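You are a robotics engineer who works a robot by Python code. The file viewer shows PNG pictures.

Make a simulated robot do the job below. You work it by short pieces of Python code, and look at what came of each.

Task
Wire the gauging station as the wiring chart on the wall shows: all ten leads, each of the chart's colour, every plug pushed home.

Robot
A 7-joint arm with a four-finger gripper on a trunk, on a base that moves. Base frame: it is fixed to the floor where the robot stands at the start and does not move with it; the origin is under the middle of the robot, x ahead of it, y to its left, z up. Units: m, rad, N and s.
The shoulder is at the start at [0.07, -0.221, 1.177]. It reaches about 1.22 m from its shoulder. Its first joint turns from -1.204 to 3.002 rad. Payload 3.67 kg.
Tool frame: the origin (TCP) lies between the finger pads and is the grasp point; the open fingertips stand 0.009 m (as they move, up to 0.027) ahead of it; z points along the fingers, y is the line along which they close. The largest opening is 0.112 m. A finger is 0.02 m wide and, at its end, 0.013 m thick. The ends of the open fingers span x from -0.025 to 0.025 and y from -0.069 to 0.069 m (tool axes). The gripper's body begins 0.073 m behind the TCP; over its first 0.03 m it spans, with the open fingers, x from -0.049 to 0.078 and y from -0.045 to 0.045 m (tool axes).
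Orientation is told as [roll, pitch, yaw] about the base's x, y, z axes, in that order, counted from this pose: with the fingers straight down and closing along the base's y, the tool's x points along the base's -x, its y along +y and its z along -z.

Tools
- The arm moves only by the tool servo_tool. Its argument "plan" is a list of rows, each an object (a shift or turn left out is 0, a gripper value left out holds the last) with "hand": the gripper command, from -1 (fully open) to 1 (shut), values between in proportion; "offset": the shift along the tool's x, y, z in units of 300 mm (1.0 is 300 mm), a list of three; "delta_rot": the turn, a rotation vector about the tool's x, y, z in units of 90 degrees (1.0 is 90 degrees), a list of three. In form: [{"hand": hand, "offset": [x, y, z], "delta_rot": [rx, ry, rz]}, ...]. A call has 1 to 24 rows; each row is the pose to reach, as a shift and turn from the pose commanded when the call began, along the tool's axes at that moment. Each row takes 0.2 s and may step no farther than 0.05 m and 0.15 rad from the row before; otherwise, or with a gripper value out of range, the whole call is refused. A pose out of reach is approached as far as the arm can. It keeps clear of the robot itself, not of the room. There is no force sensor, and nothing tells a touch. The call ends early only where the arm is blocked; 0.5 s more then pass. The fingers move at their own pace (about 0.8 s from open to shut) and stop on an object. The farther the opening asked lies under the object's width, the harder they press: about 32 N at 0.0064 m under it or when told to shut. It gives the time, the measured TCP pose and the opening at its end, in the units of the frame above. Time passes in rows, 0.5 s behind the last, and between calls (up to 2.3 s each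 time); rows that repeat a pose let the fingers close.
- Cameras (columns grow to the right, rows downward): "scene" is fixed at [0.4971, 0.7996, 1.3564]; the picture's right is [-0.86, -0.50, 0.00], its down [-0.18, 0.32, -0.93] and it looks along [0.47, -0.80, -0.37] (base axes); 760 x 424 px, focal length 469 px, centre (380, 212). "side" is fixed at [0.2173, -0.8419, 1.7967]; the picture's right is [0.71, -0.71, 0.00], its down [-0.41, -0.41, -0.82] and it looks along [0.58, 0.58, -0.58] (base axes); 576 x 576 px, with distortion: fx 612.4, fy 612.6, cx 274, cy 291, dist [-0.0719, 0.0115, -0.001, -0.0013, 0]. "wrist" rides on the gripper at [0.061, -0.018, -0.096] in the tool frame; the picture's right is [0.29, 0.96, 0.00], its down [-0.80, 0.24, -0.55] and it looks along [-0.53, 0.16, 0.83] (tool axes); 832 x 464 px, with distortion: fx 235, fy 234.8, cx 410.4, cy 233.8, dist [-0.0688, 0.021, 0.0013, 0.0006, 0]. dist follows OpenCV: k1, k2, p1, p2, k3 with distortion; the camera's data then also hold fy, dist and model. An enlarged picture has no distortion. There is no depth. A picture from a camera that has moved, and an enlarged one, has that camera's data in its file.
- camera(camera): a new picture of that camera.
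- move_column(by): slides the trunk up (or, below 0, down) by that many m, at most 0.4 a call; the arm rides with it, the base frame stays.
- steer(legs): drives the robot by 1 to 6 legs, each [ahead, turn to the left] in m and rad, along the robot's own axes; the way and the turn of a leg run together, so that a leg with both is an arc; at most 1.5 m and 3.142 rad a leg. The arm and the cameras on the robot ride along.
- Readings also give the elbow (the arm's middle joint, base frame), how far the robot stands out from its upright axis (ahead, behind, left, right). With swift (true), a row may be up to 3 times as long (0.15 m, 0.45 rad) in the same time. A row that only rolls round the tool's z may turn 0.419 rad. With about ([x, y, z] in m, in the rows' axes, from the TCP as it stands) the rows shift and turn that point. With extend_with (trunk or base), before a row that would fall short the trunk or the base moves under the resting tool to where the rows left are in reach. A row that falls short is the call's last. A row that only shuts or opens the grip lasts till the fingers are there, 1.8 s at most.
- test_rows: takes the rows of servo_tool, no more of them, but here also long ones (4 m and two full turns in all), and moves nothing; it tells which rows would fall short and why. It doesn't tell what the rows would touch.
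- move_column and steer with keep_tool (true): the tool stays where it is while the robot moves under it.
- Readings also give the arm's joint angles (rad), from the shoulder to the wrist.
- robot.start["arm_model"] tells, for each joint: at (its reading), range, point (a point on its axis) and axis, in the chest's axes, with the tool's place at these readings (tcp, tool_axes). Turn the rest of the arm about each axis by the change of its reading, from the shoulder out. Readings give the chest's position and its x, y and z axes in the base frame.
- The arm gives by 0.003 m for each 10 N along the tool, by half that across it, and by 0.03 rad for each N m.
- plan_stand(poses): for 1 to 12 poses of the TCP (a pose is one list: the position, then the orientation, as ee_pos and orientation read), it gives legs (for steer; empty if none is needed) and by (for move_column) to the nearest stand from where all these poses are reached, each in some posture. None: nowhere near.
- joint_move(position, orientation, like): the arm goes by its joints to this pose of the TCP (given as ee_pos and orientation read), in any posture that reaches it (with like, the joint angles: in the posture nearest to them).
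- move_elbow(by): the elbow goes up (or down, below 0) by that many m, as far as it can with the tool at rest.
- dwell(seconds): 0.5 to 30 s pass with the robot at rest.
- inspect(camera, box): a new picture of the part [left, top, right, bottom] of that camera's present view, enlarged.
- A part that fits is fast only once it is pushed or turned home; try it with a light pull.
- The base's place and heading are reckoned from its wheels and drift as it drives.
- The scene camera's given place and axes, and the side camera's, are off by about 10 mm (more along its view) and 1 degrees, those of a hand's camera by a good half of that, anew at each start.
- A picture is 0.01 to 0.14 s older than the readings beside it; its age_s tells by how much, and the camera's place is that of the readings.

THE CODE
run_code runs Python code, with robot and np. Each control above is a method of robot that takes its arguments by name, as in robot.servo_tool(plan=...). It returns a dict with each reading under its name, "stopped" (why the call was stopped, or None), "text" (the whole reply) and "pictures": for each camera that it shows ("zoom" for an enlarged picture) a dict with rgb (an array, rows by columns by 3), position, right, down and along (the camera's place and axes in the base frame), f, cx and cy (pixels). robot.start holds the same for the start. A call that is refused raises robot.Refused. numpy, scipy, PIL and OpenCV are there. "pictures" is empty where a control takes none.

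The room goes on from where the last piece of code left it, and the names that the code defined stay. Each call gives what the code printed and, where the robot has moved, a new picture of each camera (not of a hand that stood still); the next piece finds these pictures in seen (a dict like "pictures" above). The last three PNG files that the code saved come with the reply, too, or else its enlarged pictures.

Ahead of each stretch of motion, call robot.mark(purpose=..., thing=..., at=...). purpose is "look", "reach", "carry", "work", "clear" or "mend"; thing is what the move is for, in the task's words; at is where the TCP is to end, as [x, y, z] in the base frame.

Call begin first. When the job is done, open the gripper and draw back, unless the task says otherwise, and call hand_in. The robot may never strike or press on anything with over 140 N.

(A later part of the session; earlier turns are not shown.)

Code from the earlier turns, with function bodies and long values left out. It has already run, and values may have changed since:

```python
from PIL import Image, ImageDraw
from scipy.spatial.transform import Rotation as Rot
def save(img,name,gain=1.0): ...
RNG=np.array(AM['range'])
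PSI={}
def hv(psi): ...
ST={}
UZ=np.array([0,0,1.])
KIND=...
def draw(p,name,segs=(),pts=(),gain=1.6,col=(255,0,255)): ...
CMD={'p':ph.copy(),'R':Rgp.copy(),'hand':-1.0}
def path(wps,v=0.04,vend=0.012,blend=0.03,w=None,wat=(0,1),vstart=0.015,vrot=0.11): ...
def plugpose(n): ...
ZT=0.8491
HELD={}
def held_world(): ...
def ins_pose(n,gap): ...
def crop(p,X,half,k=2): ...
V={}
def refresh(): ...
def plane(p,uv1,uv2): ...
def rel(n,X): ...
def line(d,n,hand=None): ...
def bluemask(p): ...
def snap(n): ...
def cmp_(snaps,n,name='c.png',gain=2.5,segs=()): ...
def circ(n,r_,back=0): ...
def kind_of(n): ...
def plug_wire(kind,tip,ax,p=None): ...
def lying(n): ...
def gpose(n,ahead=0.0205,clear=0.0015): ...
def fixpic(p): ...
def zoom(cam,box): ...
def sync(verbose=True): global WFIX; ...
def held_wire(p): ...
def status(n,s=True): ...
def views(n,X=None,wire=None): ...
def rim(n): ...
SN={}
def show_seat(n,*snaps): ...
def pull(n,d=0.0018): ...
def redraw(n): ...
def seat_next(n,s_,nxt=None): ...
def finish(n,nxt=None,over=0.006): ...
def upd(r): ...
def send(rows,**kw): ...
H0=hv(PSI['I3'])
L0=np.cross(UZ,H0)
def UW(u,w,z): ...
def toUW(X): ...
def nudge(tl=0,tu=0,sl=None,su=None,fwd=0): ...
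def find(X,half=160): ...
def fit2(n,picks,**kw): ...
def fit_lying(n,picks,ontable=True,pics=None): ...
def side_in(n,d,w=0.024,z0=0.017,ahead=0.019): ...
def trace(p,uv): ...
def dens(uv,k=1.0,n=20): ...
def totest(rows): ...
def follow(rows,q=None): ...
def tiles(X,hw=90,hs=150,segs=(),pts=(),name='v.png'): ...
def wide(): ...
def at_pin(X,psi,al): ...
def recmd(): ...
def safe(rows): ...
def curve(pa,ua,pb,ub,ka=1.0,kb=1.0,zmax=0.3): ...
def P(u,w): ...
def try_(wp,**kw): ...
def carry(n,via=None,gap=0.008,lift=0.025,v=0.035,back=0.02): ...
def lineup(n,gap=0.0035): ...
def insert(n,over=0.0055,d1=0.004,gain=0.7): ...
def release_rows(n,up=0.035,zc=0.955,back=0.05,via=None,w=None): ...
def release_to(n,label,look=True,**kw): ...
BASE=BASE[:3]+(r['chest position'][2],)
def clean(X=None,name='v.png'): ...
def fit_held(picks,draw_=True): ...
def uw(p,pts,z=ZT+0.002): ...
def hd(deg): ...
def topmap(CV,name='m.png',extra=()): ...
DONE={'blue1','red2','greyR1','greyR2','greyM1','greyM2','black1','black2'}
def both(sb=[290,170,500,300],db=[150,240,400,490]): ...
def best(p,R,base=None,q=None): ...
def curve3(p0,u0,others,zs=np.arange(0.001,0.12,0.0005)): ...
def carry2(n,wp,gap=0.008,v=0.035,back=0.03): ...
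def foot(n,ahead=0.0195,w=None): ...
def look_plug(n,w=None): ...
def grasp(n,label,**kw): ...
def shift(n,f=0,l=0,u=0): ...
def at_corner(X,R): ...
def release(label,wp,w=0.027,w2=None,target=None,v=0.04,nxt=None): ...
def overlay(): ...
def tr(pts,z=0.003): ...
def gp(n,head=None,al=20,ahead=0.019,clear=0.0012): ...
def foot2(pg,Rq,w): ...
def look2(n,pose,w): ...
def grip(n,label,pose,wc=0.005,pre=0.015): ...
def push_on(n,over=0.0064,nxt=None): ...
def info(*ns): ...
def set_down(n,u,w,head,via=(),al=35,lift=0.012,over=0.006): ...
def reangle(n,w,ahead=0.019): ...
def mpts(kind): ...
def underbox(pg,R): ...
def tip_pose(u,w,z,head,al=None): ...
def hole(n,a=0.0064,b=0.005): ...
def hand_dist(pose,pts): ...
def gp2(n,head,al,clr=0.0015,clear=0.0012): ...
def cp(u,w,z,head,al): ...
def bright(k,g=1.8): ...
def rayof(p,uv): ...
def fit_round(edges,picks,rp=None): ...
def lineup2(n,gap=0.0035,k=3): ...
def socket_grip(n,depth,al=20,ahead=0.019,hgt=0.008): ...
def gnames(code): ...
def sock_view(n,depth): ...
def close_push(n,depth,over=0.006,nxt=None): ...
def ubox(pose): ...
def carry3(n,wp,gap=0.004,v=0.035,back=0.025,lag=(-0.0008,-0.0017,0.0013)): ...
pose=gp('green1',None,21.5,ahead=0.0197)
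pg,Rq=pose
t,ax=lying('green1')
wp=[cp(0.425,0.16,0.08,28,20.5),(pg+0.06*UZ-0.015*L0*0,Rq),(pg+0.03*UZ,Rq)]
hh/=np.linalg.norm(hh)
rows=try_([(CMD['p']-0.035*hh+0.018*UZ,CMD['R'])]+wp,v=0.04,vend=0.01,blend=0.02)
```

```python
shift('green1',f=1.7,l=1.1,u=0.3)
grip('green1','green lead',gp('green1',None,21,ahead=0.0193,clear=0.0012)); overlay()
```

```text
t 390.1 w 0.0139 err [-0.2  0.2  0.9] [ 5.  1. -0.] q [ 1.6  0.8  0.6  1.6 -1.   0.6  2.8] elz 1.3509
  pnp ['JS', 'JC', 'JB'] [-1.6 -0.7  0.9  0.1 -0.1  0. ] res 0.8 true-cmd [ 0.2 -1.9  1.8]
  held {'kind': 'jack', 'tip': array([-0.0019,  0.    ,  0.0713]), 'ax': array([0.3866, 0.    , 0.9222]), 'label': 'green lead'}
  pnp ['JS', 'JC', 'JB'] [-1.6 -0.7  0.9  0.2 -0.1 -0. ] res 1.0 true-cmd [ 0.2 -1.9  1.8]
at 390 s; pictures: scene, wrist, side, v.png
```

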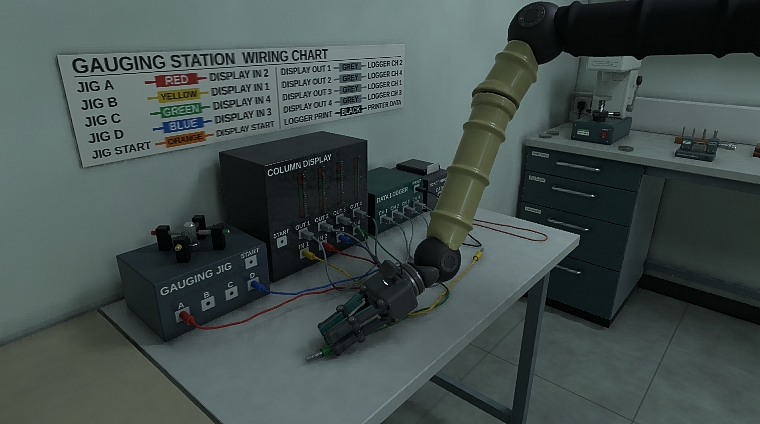

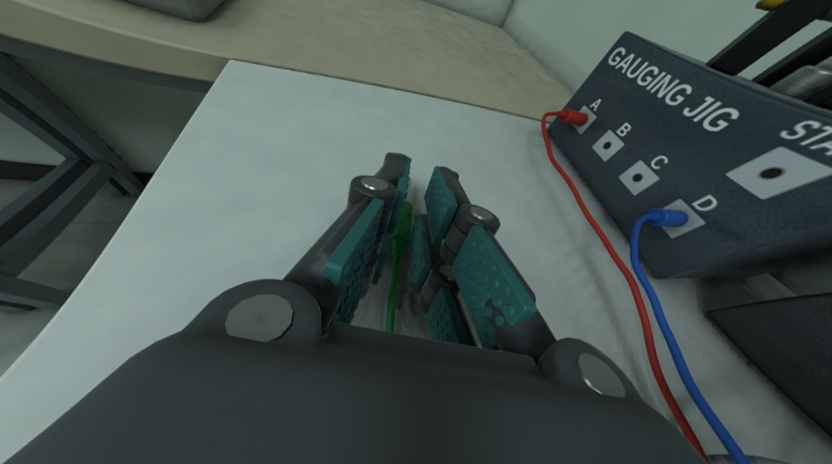

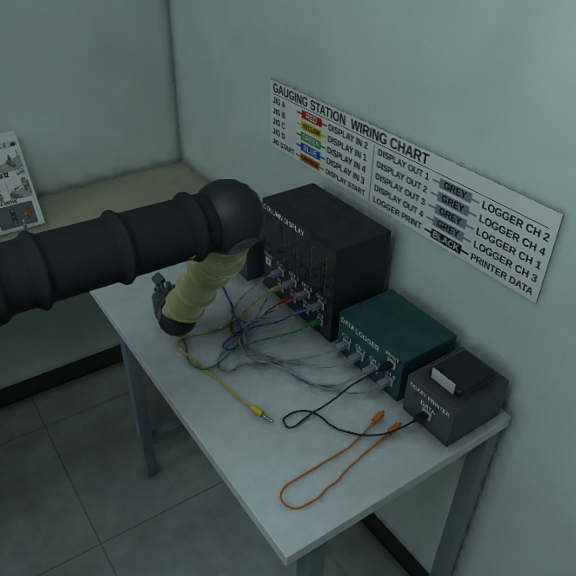

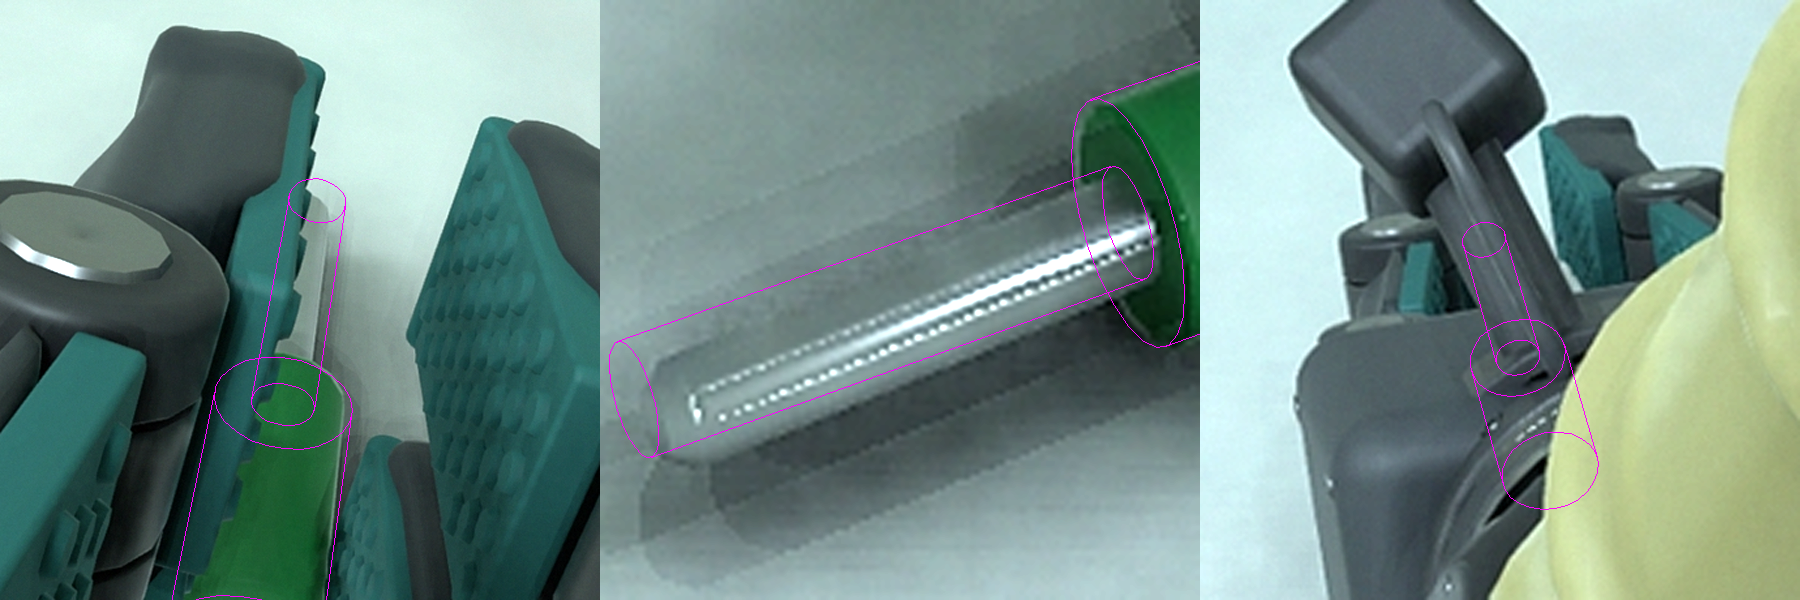

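```python
wp=[cp(0.425,0.262,0.04,74,21),cp(0.365,0.34,0.125,70,21),cp(0.315,0.365,0.205,62,21)]
rows=try_(wp,v=0.035,vend=0.012,blend=0.03)
if rows is not None and follow(rows)[1][0]>0.08:
    robot.mark(purpose='carry',thing='green lead',at=wp[-1][0].tolist()); send(rows); both([330,190,530,340],[130,270,320,460])
```

```text
11 (array([ 2.11,  0.95,  0.33,  2.27, -0.48,  0.87,  2.3 ]), array([0.22, 0.  , 1.37]), np.float64(0.0001)) every row is in reach
t 392.8 w 0.0139 err [ 1.1 -1.1 -0. ] [3. 2. 2.] q [ 2.1  1.   0.3  2.3 -0.5  0.8  2.3] elz 1.5067
at 393 s; pictures: scene, wrist, side, a.png, b.png
```

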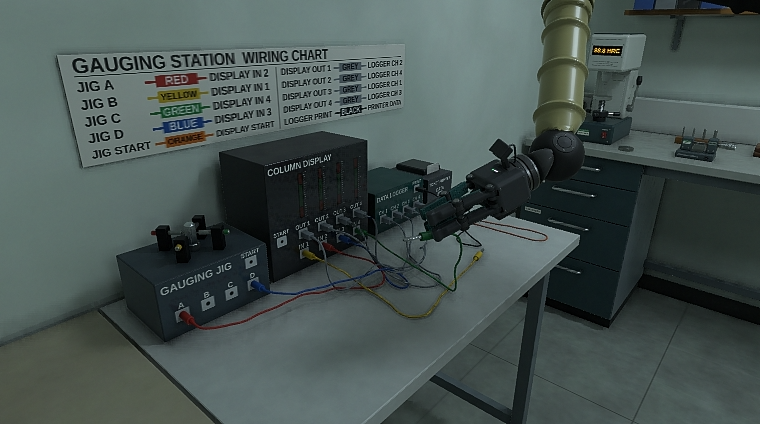

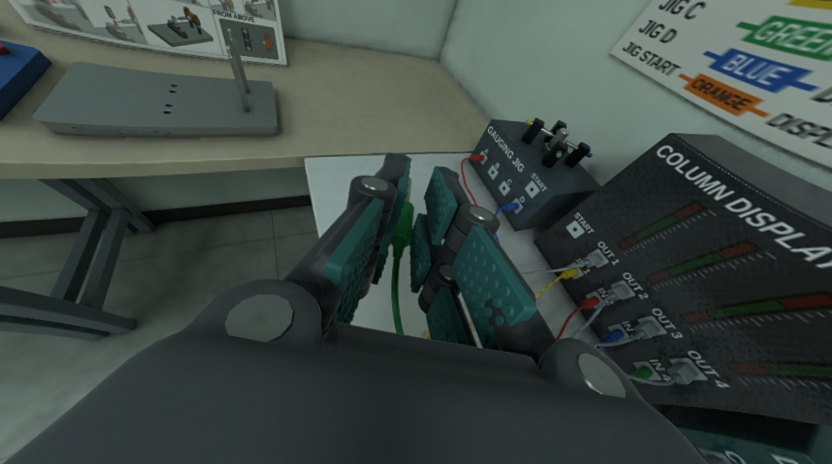

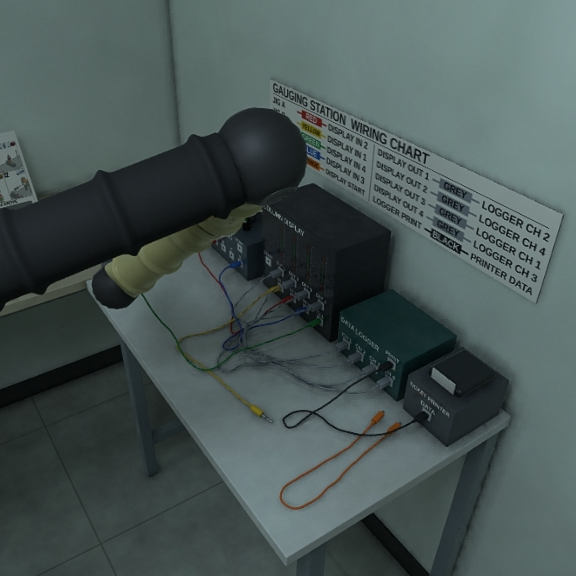

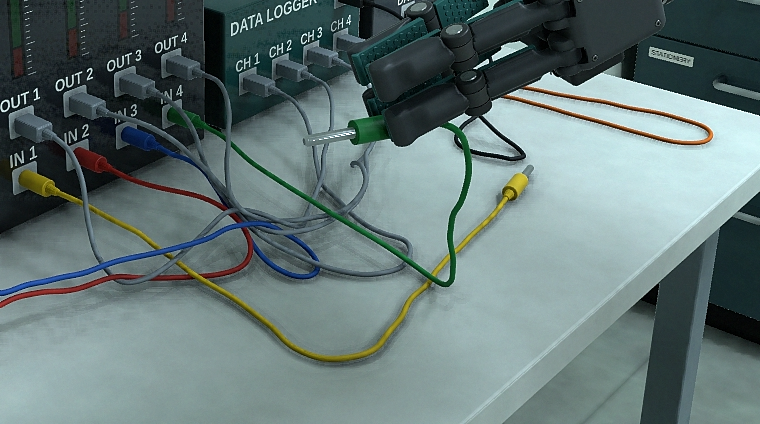

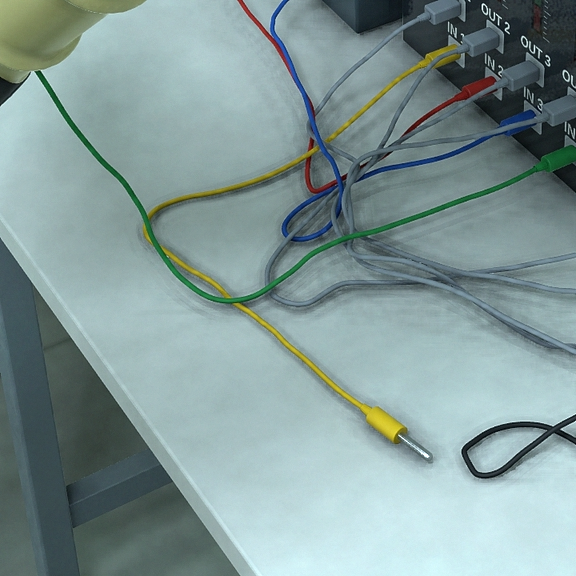

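```python
nudge(tl=1.0,tu=-0.8,sl=0.4,su=-0.1,fwd=-0.4)
wp=[cp(0.385,0.265,0.195,42,21),cp(0.46,0.165,0.10,12,21)]
carry3('JC',wp,gap=0.006)
V['D']=zoom('side',[150,250,320,420]); save(V['D']['rgb'],'b.png',1.9)
```

```text
t 396.4 w 0.0139 err [ 1.3 -0.4 -0.5] [-3. -3.  3.] q [1.5 0.3 0.7 1.1 0.6 1.2 2.3] elz 1.327
  pnp ['JS', 'JB', 'DS'] [-2.   0.8  0.9  0.9 -0.1 -0.2] res 0.5 true-cmd [-0.5 -1.7  0.9]
  tip in,left,up mm [-5.2  0.3 -0.1] axis left,up deg [0.4 0.2] lag [-0.2 -1.7  0.9]
at 396 s; pictures: scene, wrist, side, v.png, b.png
```

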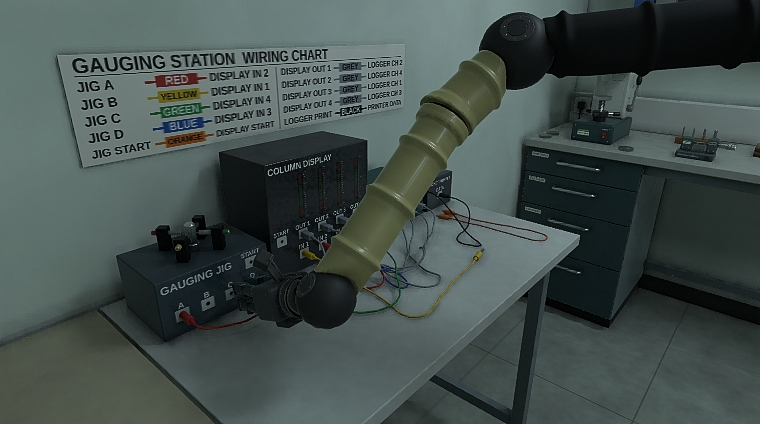

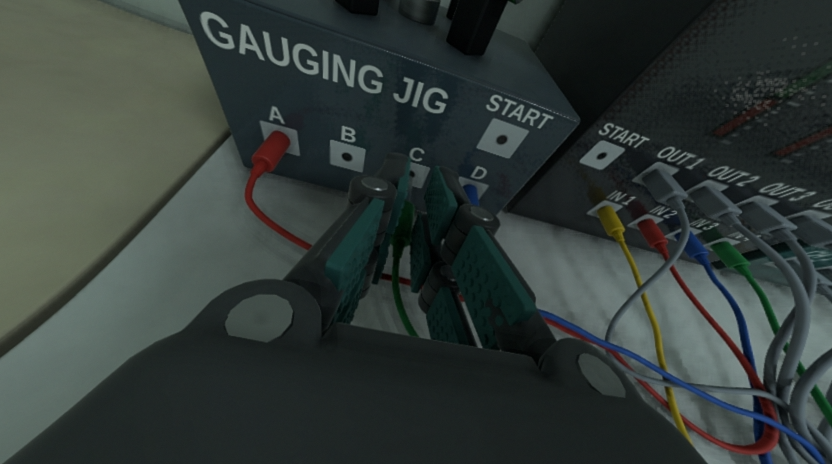

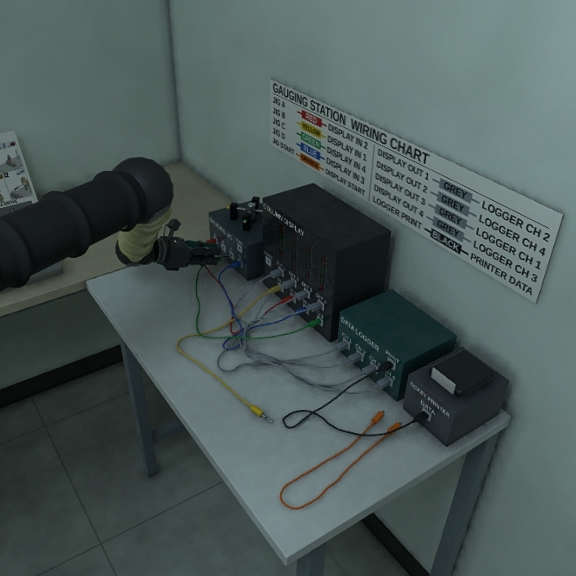

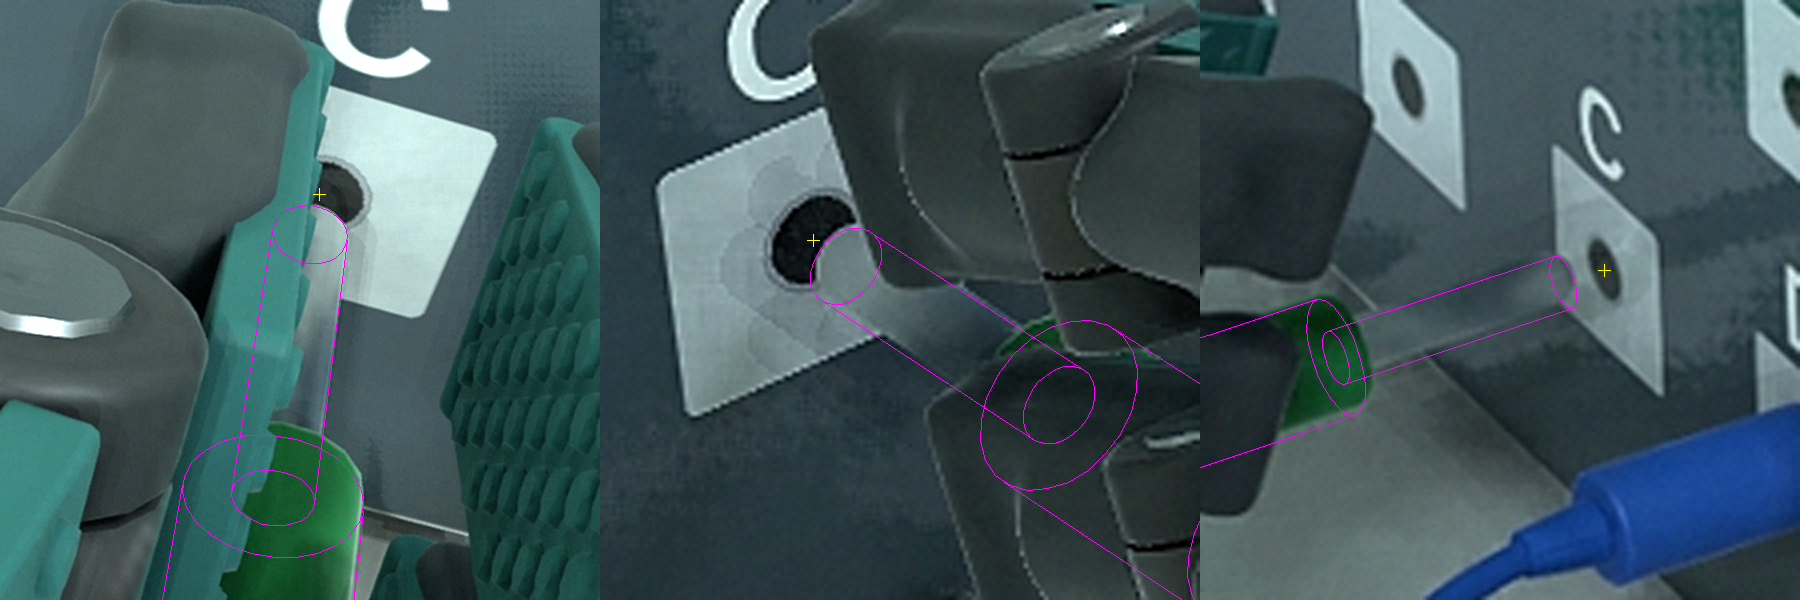

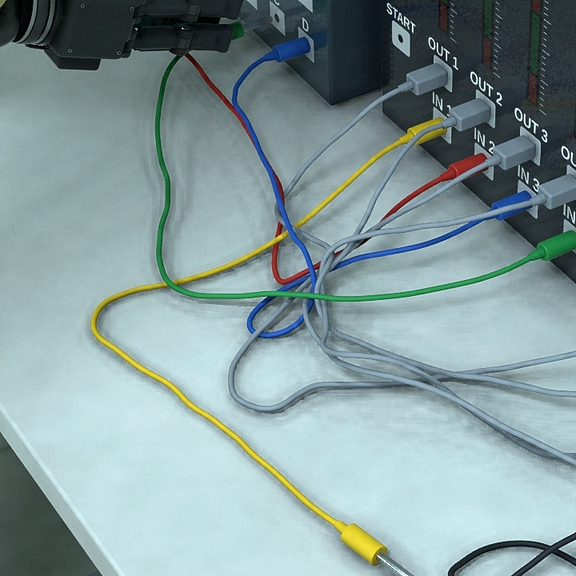

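```python
nudge(fwd=0.5); finish('JC',nxt='yellow2',over=0.006); V['D']=zoom('side',[160,300,330,470]); save(V['D']['rgb'],'b.png',1.9)
```

```text
t 397.4 w 0.0139 err [0.1 1.6 1.2] [4. 1. 6.] q [1.5 0.3 0.7 1.1 0.6 1.2 2.3] elz 1.3283
  pnp ['JS', 'JB', 'DS'] [-0.2 -0.6  1.6  0.2 -0.   0.3] res 1.0 true-cmd [-2.4 -0.7  1.1]
  tip in,left,up mm [1.8 0.2 0.1] axis left,up deg [-0.2 -0.4] lag [-2.2 -1.2  1.1]
t 398.9 w 0.0139 err [-5.   1.8  0.7] [ 1. 15.  1.] q [1.5 0.3 0.7 1.  0.6 1.2 2.2] elz 1.319
  pnp ['JS', 'JB', 'DS'] [ 0.2 -1.2  2.2  0.4 -0.1  0.5] res 1.4 true-cmd [-7.   0.5  0.9]
  tip in,left,up mm [28.7  0.2 -0.9] axis left,up deg [-0.2 -1.1] lag [-6.9 -0.9  0.9]
t 399.7 w 0.0139 err [ 5.1 -0.9 -0.1] [ 1. -5.  5.] q [1.5 0.3 0.7 1.1 0.6 1.2 2.3] elz 1.3159
  pnp ['JS', 'DS'] [-0.7 -1.  -0.2  0.2  0.1 -0.2] res 0.2 true-cmd [ 2.6 -2.7  0.3]
  tip in,left,up mm [29.8 -0.7 -0.2] axis left,up deg [-0.   0.1] lag [ 3.1 -2.1  0.3]
at 400 s; pictures: scene, wrist, side, c.png, b.png
```

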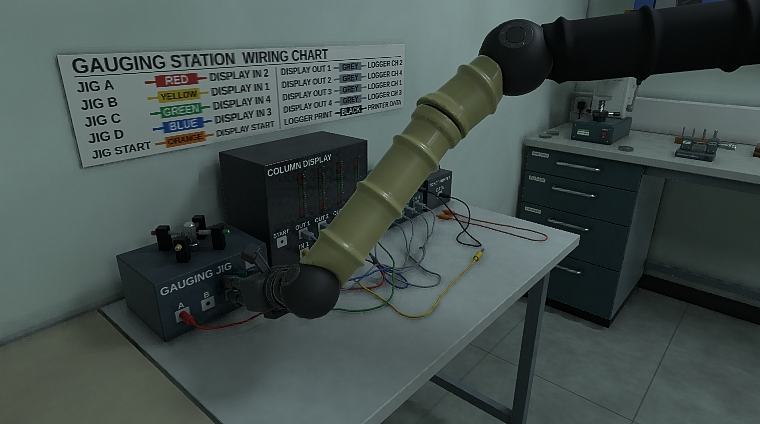

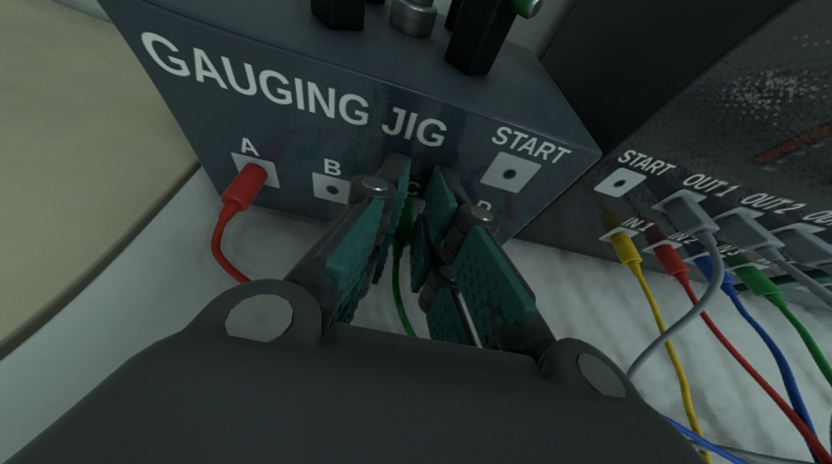

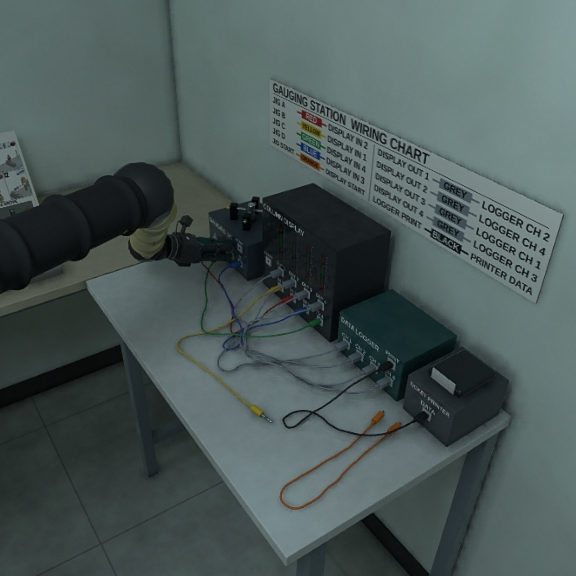

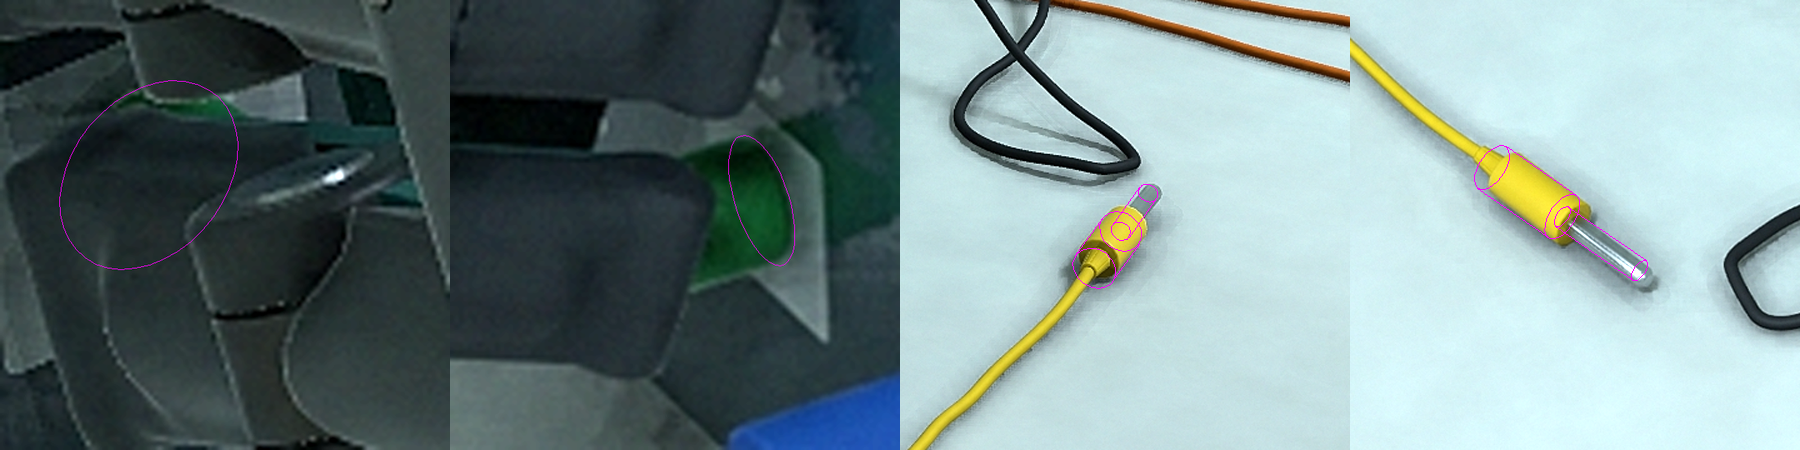

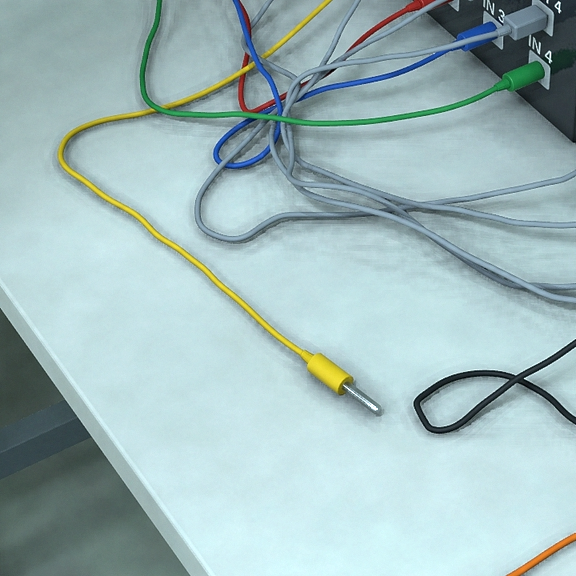

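```python
sn=snap('JC'); out=Image.new('RGB',(1800,600))
for j,p_ in enumerate((SN['JC']['d'],sn['d'],SN['JD']['d'])): out.paste(draw(p_,None,segs=rim('JD' if j==2 else 'JC'),gain=2.8),(600*j,0))
out.save('a.png'); t,ax=lying('yellow2'); find(t-0.036*ax,150)
```

```text
at 400 s; pictures: a.png, c.png
```

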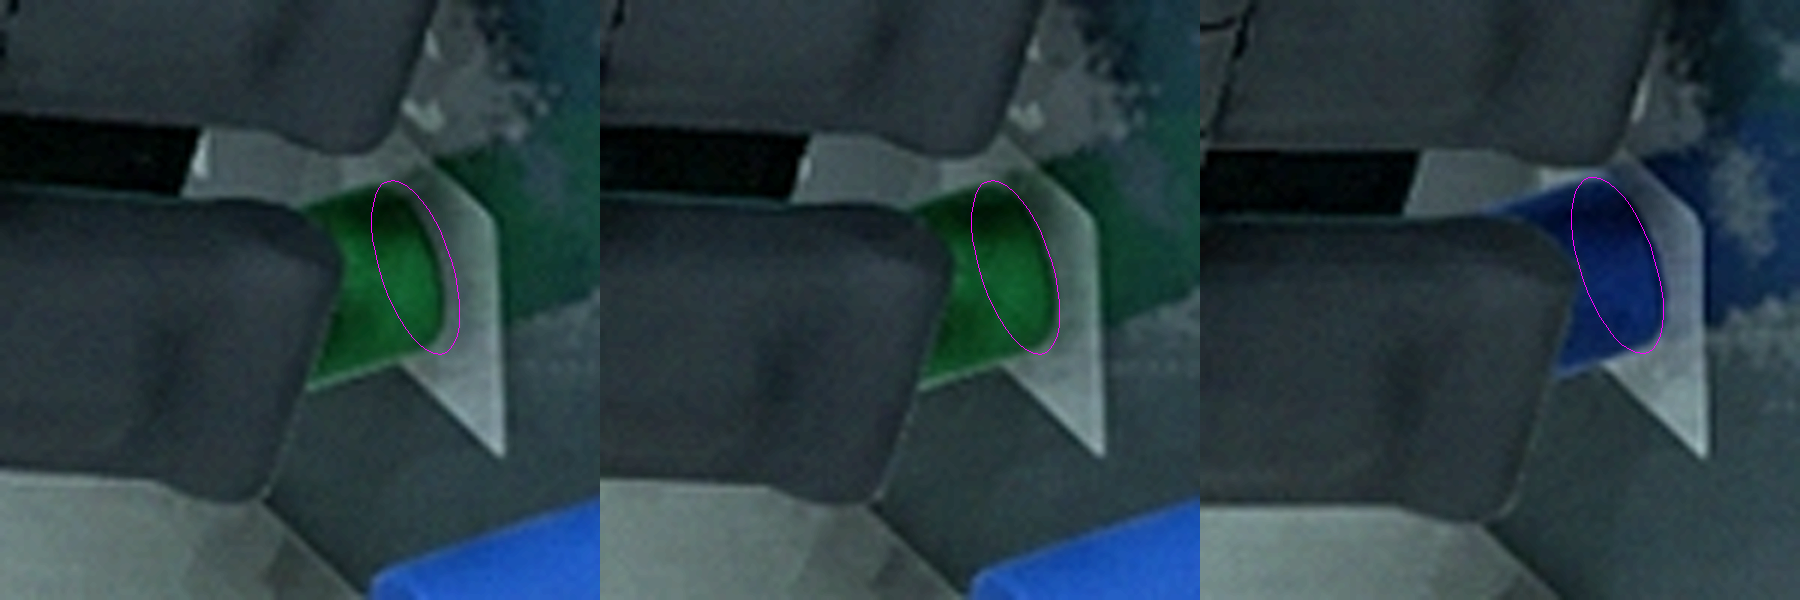

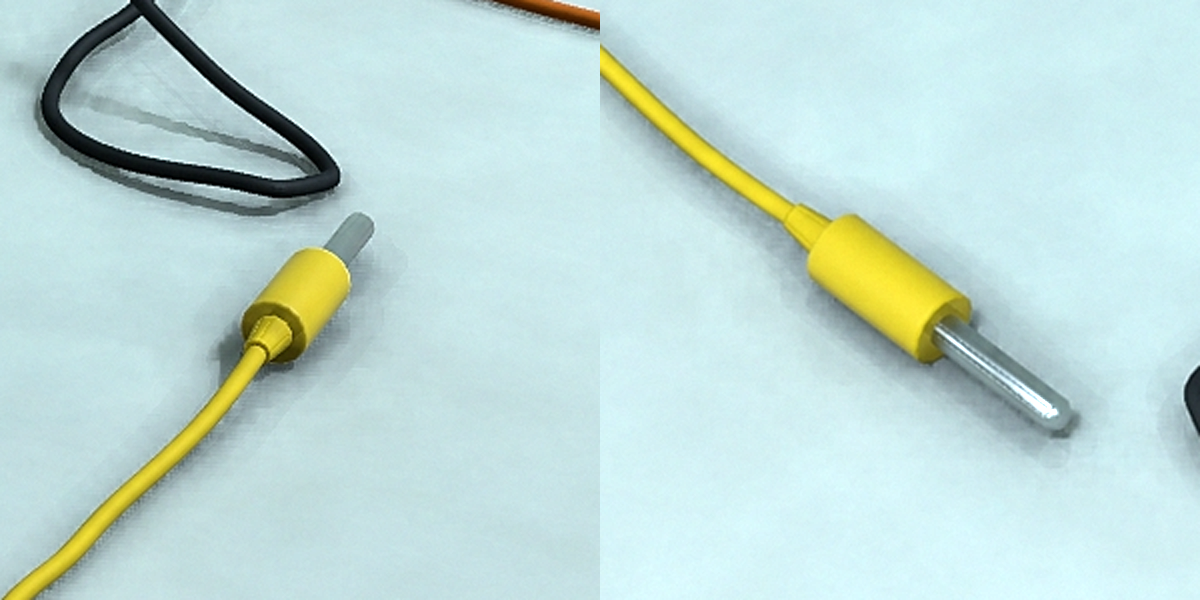

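```python
def press(n,over=0.006,pitch=0.009):
    h=hv(PSI[n]); lf=np.cross(UZ,h); k=KIND[HELD['kind']]; Ra=CMD['R']; pa=CMD['p']; pb=ST['base']+(k['pin']+over)*h; rows=[]
    for f in(0.45,0.8,1):
        Q=Rot.from_rotvec(-pitch*max(0,(f-0.3)/0.7)*lf).as_matrix(); p=pa+(pb-pa)*f; c=p+Ra@(HELD['tip']-k['pin']*HELD['ax']); rows.append((c+Q@(p-c),Q@Ra,CMD['hand']))
    robot.mark(purpose='work',thing=HELD['label'],at=(ST['base']+k['pin']*h).tolist()); send(rows); status(n); SN[n]=snap(n); return Ra
def pull2(n,Ra,seat,d=0.0012):
    h=hv(PSI[n]); tgt=ST['base']+(seat-d)*h; send([((CMD['p']+tgt)/2,Ra,CMD['hand']),(tgt,Ra,CMD['hand'])]); status(n); return snap(n)
Ra=press('JC',0.0062); sn=pull2('JC',Ra,0.030)
out=Image.new('RGB',(1200,600))
for j,p_ in enumerate((SN['JC']['d'],sn['d'])): out.paste(draw(p_,None,segs=rim('JC'),gain=2.8),(600*j,0))
out.save('a.png')
```

```text
t 400.5 w 0.0139 err [-4.3  1.6 -0.2] [-1.  9.  1.] q [1.5 0.3 0.7 1.  0.6 1.2 2.2] elz 1.3174
  pnp ['JS', 'JB', 'DS'] [-0.8 -1.   2.4  0.2  0.   0.1] res 0.6 true-cmd [-6.2  0.1  0.7]
  tip in,left,up mm [29.9 -0.1 -0.4] axis left,up deg [-0.3 -0.1] lag [-6.1 -1.1  0.7]
t 401.3 w 0.0139 err [ 2.6 -0.  -0.3] [-2.  0.  3.] q [1.5 0.3 0.7 1.  0.6 1.2 2.2] elz 1.3204
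  pnp ['JS', 'JB', 'DS'] [-1.3 -1.2  1.6  0.3  0.2  0.6] res 2.0 true-cmd [ 0.8 -1.5  0.6]
  tip in,left,up mm [29.9 -0.2 -0.2] axis left,up deg [-0.2 -0.2] lag [ 1.  -1.3  0.6]
at 401 s; pictures: scene, wrist, side, a.png
```

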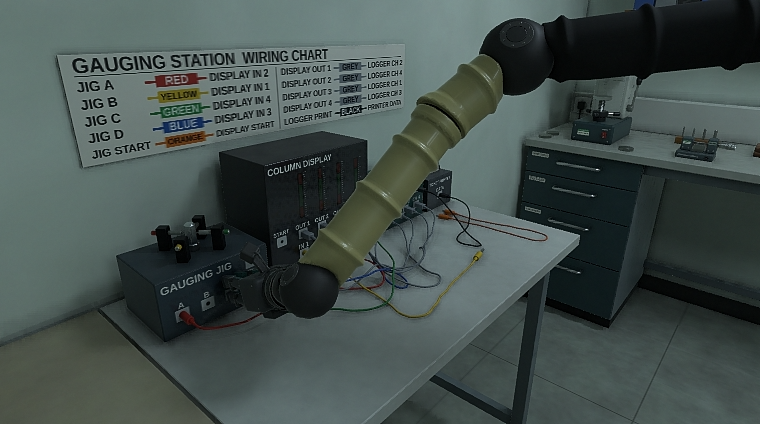

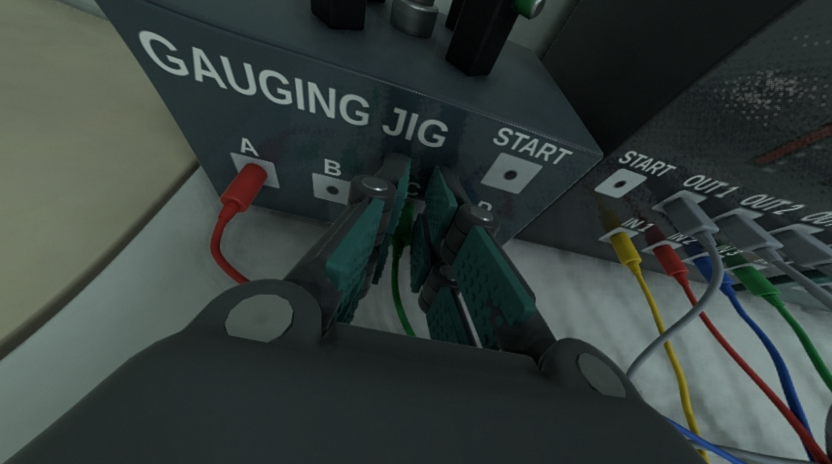

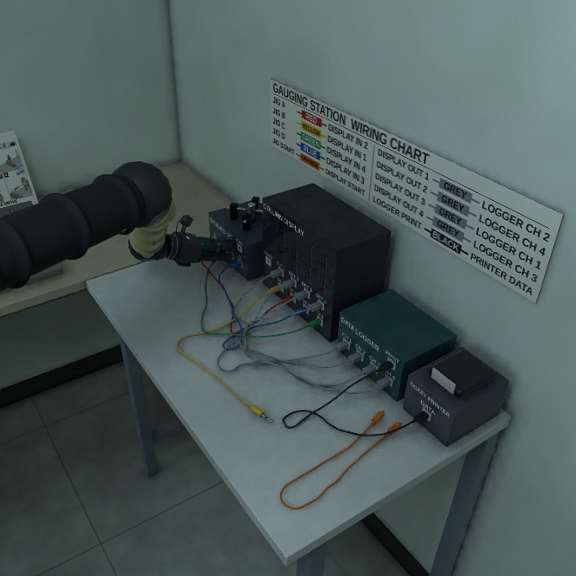

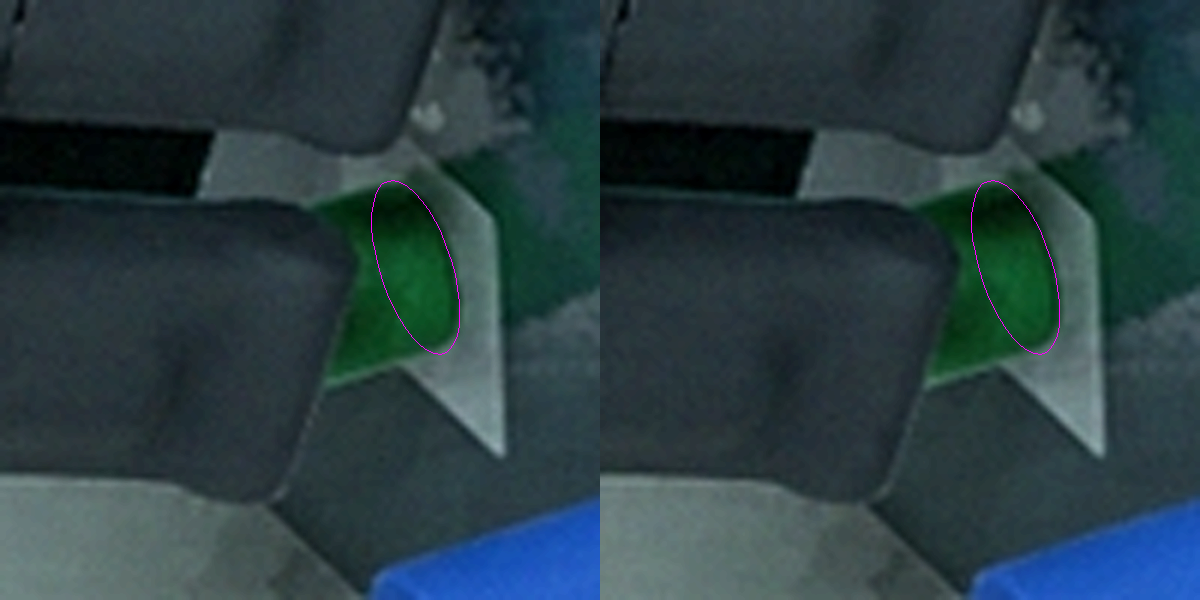

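```python
DONE.add('green1') if isinstance(DONE,set) else DONE.append('green1')
fit_lying('yellow2',[('s','t',363,223),('s','r',273,332),('s','e',260,352),('d','t',1064,417),('d','s',946,328),('d','e',793,215)],ontable=False); info('yellow2')
t,ax=lying('yellow2'); print('tip z',t[2]-ZT)
out=Image.new('RGB',(1200,600))
for i,k in enumerate('sd'): out.paste(draw(V[k],None,segs=plug_wire('jack',t,ax,V[k]),gain=2),(600*i,0))
out.save('c.png')
hdy=np.degrees(np.arctan2(ax@L0,ax@H0)); print(RNG)
for hdg,al in((hdy,26),(hdy,22),(hdy+5,26),(hdy,30)):
    pose=gp2('yellow2',hdg,al); pg,Rq=pose; print(best(*pose))
    wp=[cp(0.42,0.13,0.11,-10,21),cp(0.15,0.22,0.11,-50,al),(pg+0.06*UZ,Rq),(pg,Rq)]
    hh=CMD['R'][:,2]*[1,1,0]; hh/=np.linalg.norm(hh)
    try_([(CMD['p']-0.035*hh+0.018*UZ,CMD['R'])]+wp,v=0.04,vend=0.01,blend=0.02)
```

```text
yellow2 tip [ 0.8113 -0.2286  0.8574] uw [-0.0769  0.2544] yaw,pitch [-88.4  -0.2] max res 1.0 zc 0.0085
yellow2 [-0.0769  0.2544] [-0.0109  0.2685] -78.0
tip z 0.008344402149066399
[[-1.1519  2.9671]
 [-0.4014  2.5656]
 [-2.5656  2.5656]
 [ 0.0349  2.5133]
 [-2.8623  2.8623]
 [-2.0071  2.0071]
 [-3.002   3.002 ]]
rel dip 25.8, ahead 23.3, axis over corner 7.3, overlap 8.3
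(np.float64(0.03), array([1.34, 0.98, 1.05, 1.66, 1.12, 1.98, 2.96]))
21 (array([1.44, 0.94, 0.9 , 1.66, 1.19, 1.91, 2.99]), array([0.01, 0.  , 1.32]), np.float64(0.0001)) every row is in reach
rel dip 21.8, ahead 20.1, axis over corner 7.3, overlap 10.8
(np.float64(0.02), array([1.39, 0.93, 0.94, 1.63, 1.17, 1.98, 2.99]))
21 (array([1.4 , 0.93, 0.93, 1.63, 1.17, 1.98, 2.99]), array([0.01, 0.  , 1.3 ]), np.float64(0.0006)) every row is in reach
rel dip 25.8, ahead 23.3, axis over corner 7.3, overlap 8.3
(np.float64(0.05), array([1.37, 0.98, 1.  , 1.7 , 1.06, 1.96, 2.94]))
21 (array([1.47, 0.94, 0.84, 1.7 , 1.14, 1.88, 2.98]), array([0.03, 0.  , 1.33]), np.float64(0.0)) every row is in reach
rel dip 29.8, ahead 26.4, axis over corner 7.3, overlap 5.8
(np.float64(0.05), array([1.31, 1.02, 1.12, 1.69, 1.09, 1.96, 2.94]))
21 (array([1.47, 0.96, 0.89, 1.69, 1.2 , 1.85, 2.99]), array([0.01, 0.  , 1.33]), np.float64(0.0)) every row is in reach
at 401 s; pictures: scene, wrist, side, c.png
```

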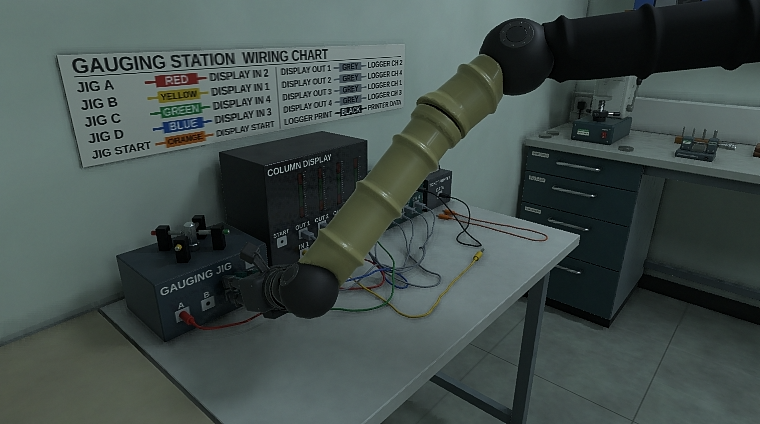

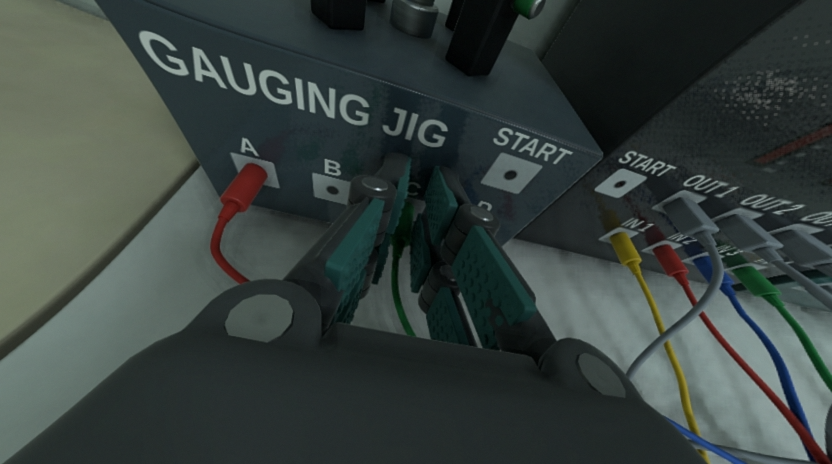

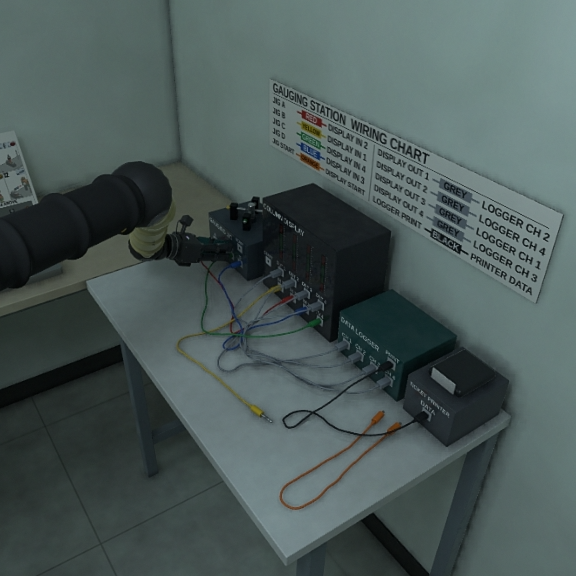

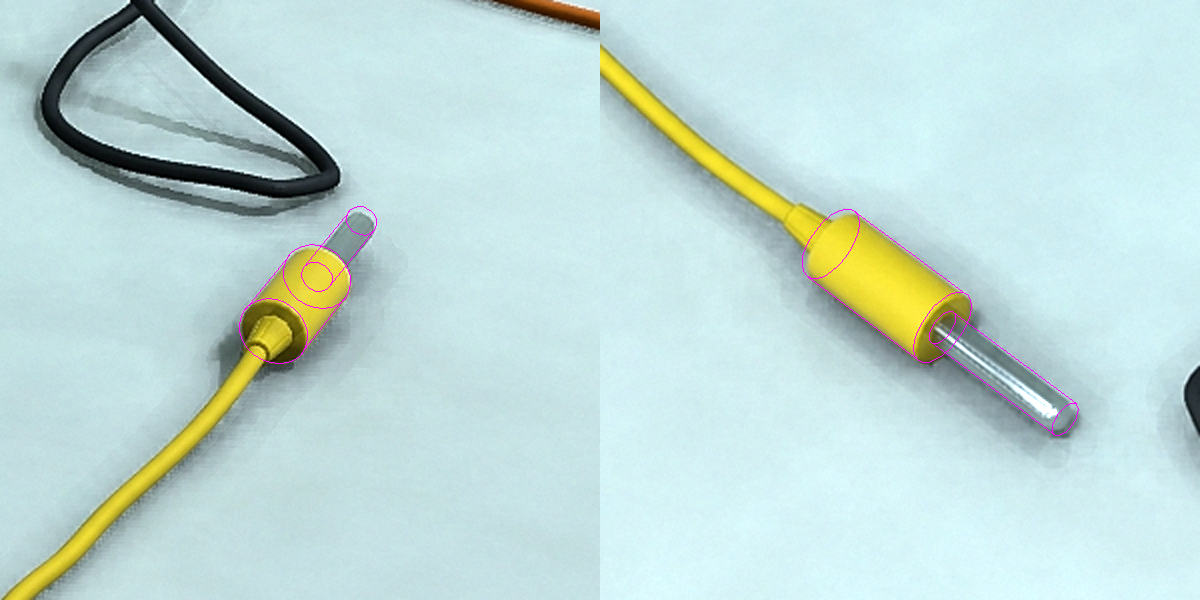

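```python
qy=np.array([1.39,0.93,0.94,1.63,1.17,1.9,2.9])
for dz in(0,-0.1,-0.2,-0.3):
    for roll in(0,-5,5):
        pg,Rq=gp('yellow2',hdy,21); a_=hv(hd(hdy)); Rr=Rot.from_rotvec(np.radians(roll)*a_).as_matrix()@Rq
        B_=(BASE[0],BASE[1],BASE[2],1.378+dz); print(dz,roll,best(pg,Rr,base=B_,q=qy))
for dz in(0,-0.1,-0.2,-0.3):
    B_=(BASE[0],BASE[1],BASE[2],1.378+dz)
    print(dz,'JB',best(*ins_pose('JB',-0.037),base=B_),'DS',best(*ins_pose('DS',0.0),base=B_),'orange',best(*gp('orange1'),base=B_),best(*gp('orange2'),base=B_))
info('orange1','orange2')
```

```text
0 0 (np.float64(0.01), array([1.41, 0.92, 0.91, 1.63, 1.18, 1.99, 2.99]))
0 -5 (np.float64(0.33), array([ 1.67, -0.07, -0.42,  1.62,  2.38,  0.92,  2.68]))
0 5 (-1, None)
-0.1 0 (-1, None)
-0.1 -5 (np.float64(0.34), array([ 1.86, -0.06, -0.41,  1.76,  2.3 ,  0.95,  2.66]))
-0.1 5 (-1, None)
-0.2 0 (np.float64(0.02), array([2.05, 0.86, 0.42, 1.88, 1.46, 1.94, 2.98]))
-0.2 -5 (np.float64(0.35), array([ 2.07, -0.01, -0.36,  1.87,  2.2 ,  1.04,  2.65]))
-0.2 5 (-1, None)
-0.3 0 (np.float64(0.36), array([ 2.25, -0.05, -0.39,  1.95,  2.18,  1.06,  2.64]))
-0.3 -5 (np.float64(0.41), array([ 2.26,  0.01, -0.35,  1.94,  2.16,  1.13,  2.57]))
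-0.3 5 (np.float64(0.01), array([2.28, 0.85, 0.34, 1.97, 1.49, 2.  , 2.98]))
0 JB (np.float64(0.77), array([1.16, 0.37, 1.55, 0.87, 0.09, 1.23, 1.85])) DS (np.float64(0.73), array([1.61, 0.68, 0.8 , 1.47, 0.38, 1.28, 2.26])) orange (np.float64(0.55), array([ 0.23,  1.55,  2.  ,  1.71, -0.53,  0.88,  2.45])) (np.float64(0.69), array([ 2.27,  1.82,  0.15,  1.67, -0.58,  0.7 ,  2.24]))
-0.1 JB (np.float64(0.77), array([1.55, 0.37, 0.94, 1.05, 0.57, 1.23, 2.05])) DS (np.float64(0.74), array([1.84, 0.66, 0.64, 1.58, 0.52, 1.26, 2.26])) orange (np.float64(0.66), array([ 2.09,  1.88,  0.54,  1.86, -0.31,  0.72,  1.88])) (np.float64(0.69), array([ 1.87,  1.86,  0.69,  1.82, -0.38,  0.67,  2.01]))
-0.2 JB (np.float64(0.77), array([1.75, 0.36, 0.79, 1.16, 0.74, 1.22, 2.05])) DS (np.float64(0.77), array([2.07, 0.62, 0.5 , 1.65, 0.66, 1.21, 2.24])) orange (np.float64(0.55), array([ 2.02,  1.96,  0.82,  1.97, -0.03,  0.72,  1.53])) (np.float64(0.58), array([ 1.87,  1.97,  0.93,  1.93, -0.05,  0.64,  1.59]))
-0.3 JB (np.float64(0.76), array([1.9 , 0.36, 0.73, 1.21, 0.86, 1.22, 1.99])) DS (np.float64(0.76), array([2.21, 0.65, 0.53, 1.68, 0.74, 1.22, 2.1 ])) orange (np.float64(0.48), array([ 0.44,  1.99,  2.09,  2.04, -0.1 ,  0.73,  2.19])) (np.float64(0.51), array([ 0.42,  2.04,  2.04,  2.  , -0.2 ,  0.67,  2.32]))
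orange1 [-0.1836  0.0408] [-0.1897  0.0882] 7.0
orange2 [-0.2253  0.0345] [-0.2313  0.0821] 7.0
at 401 s; pictures: none, as the robot has not moved
```

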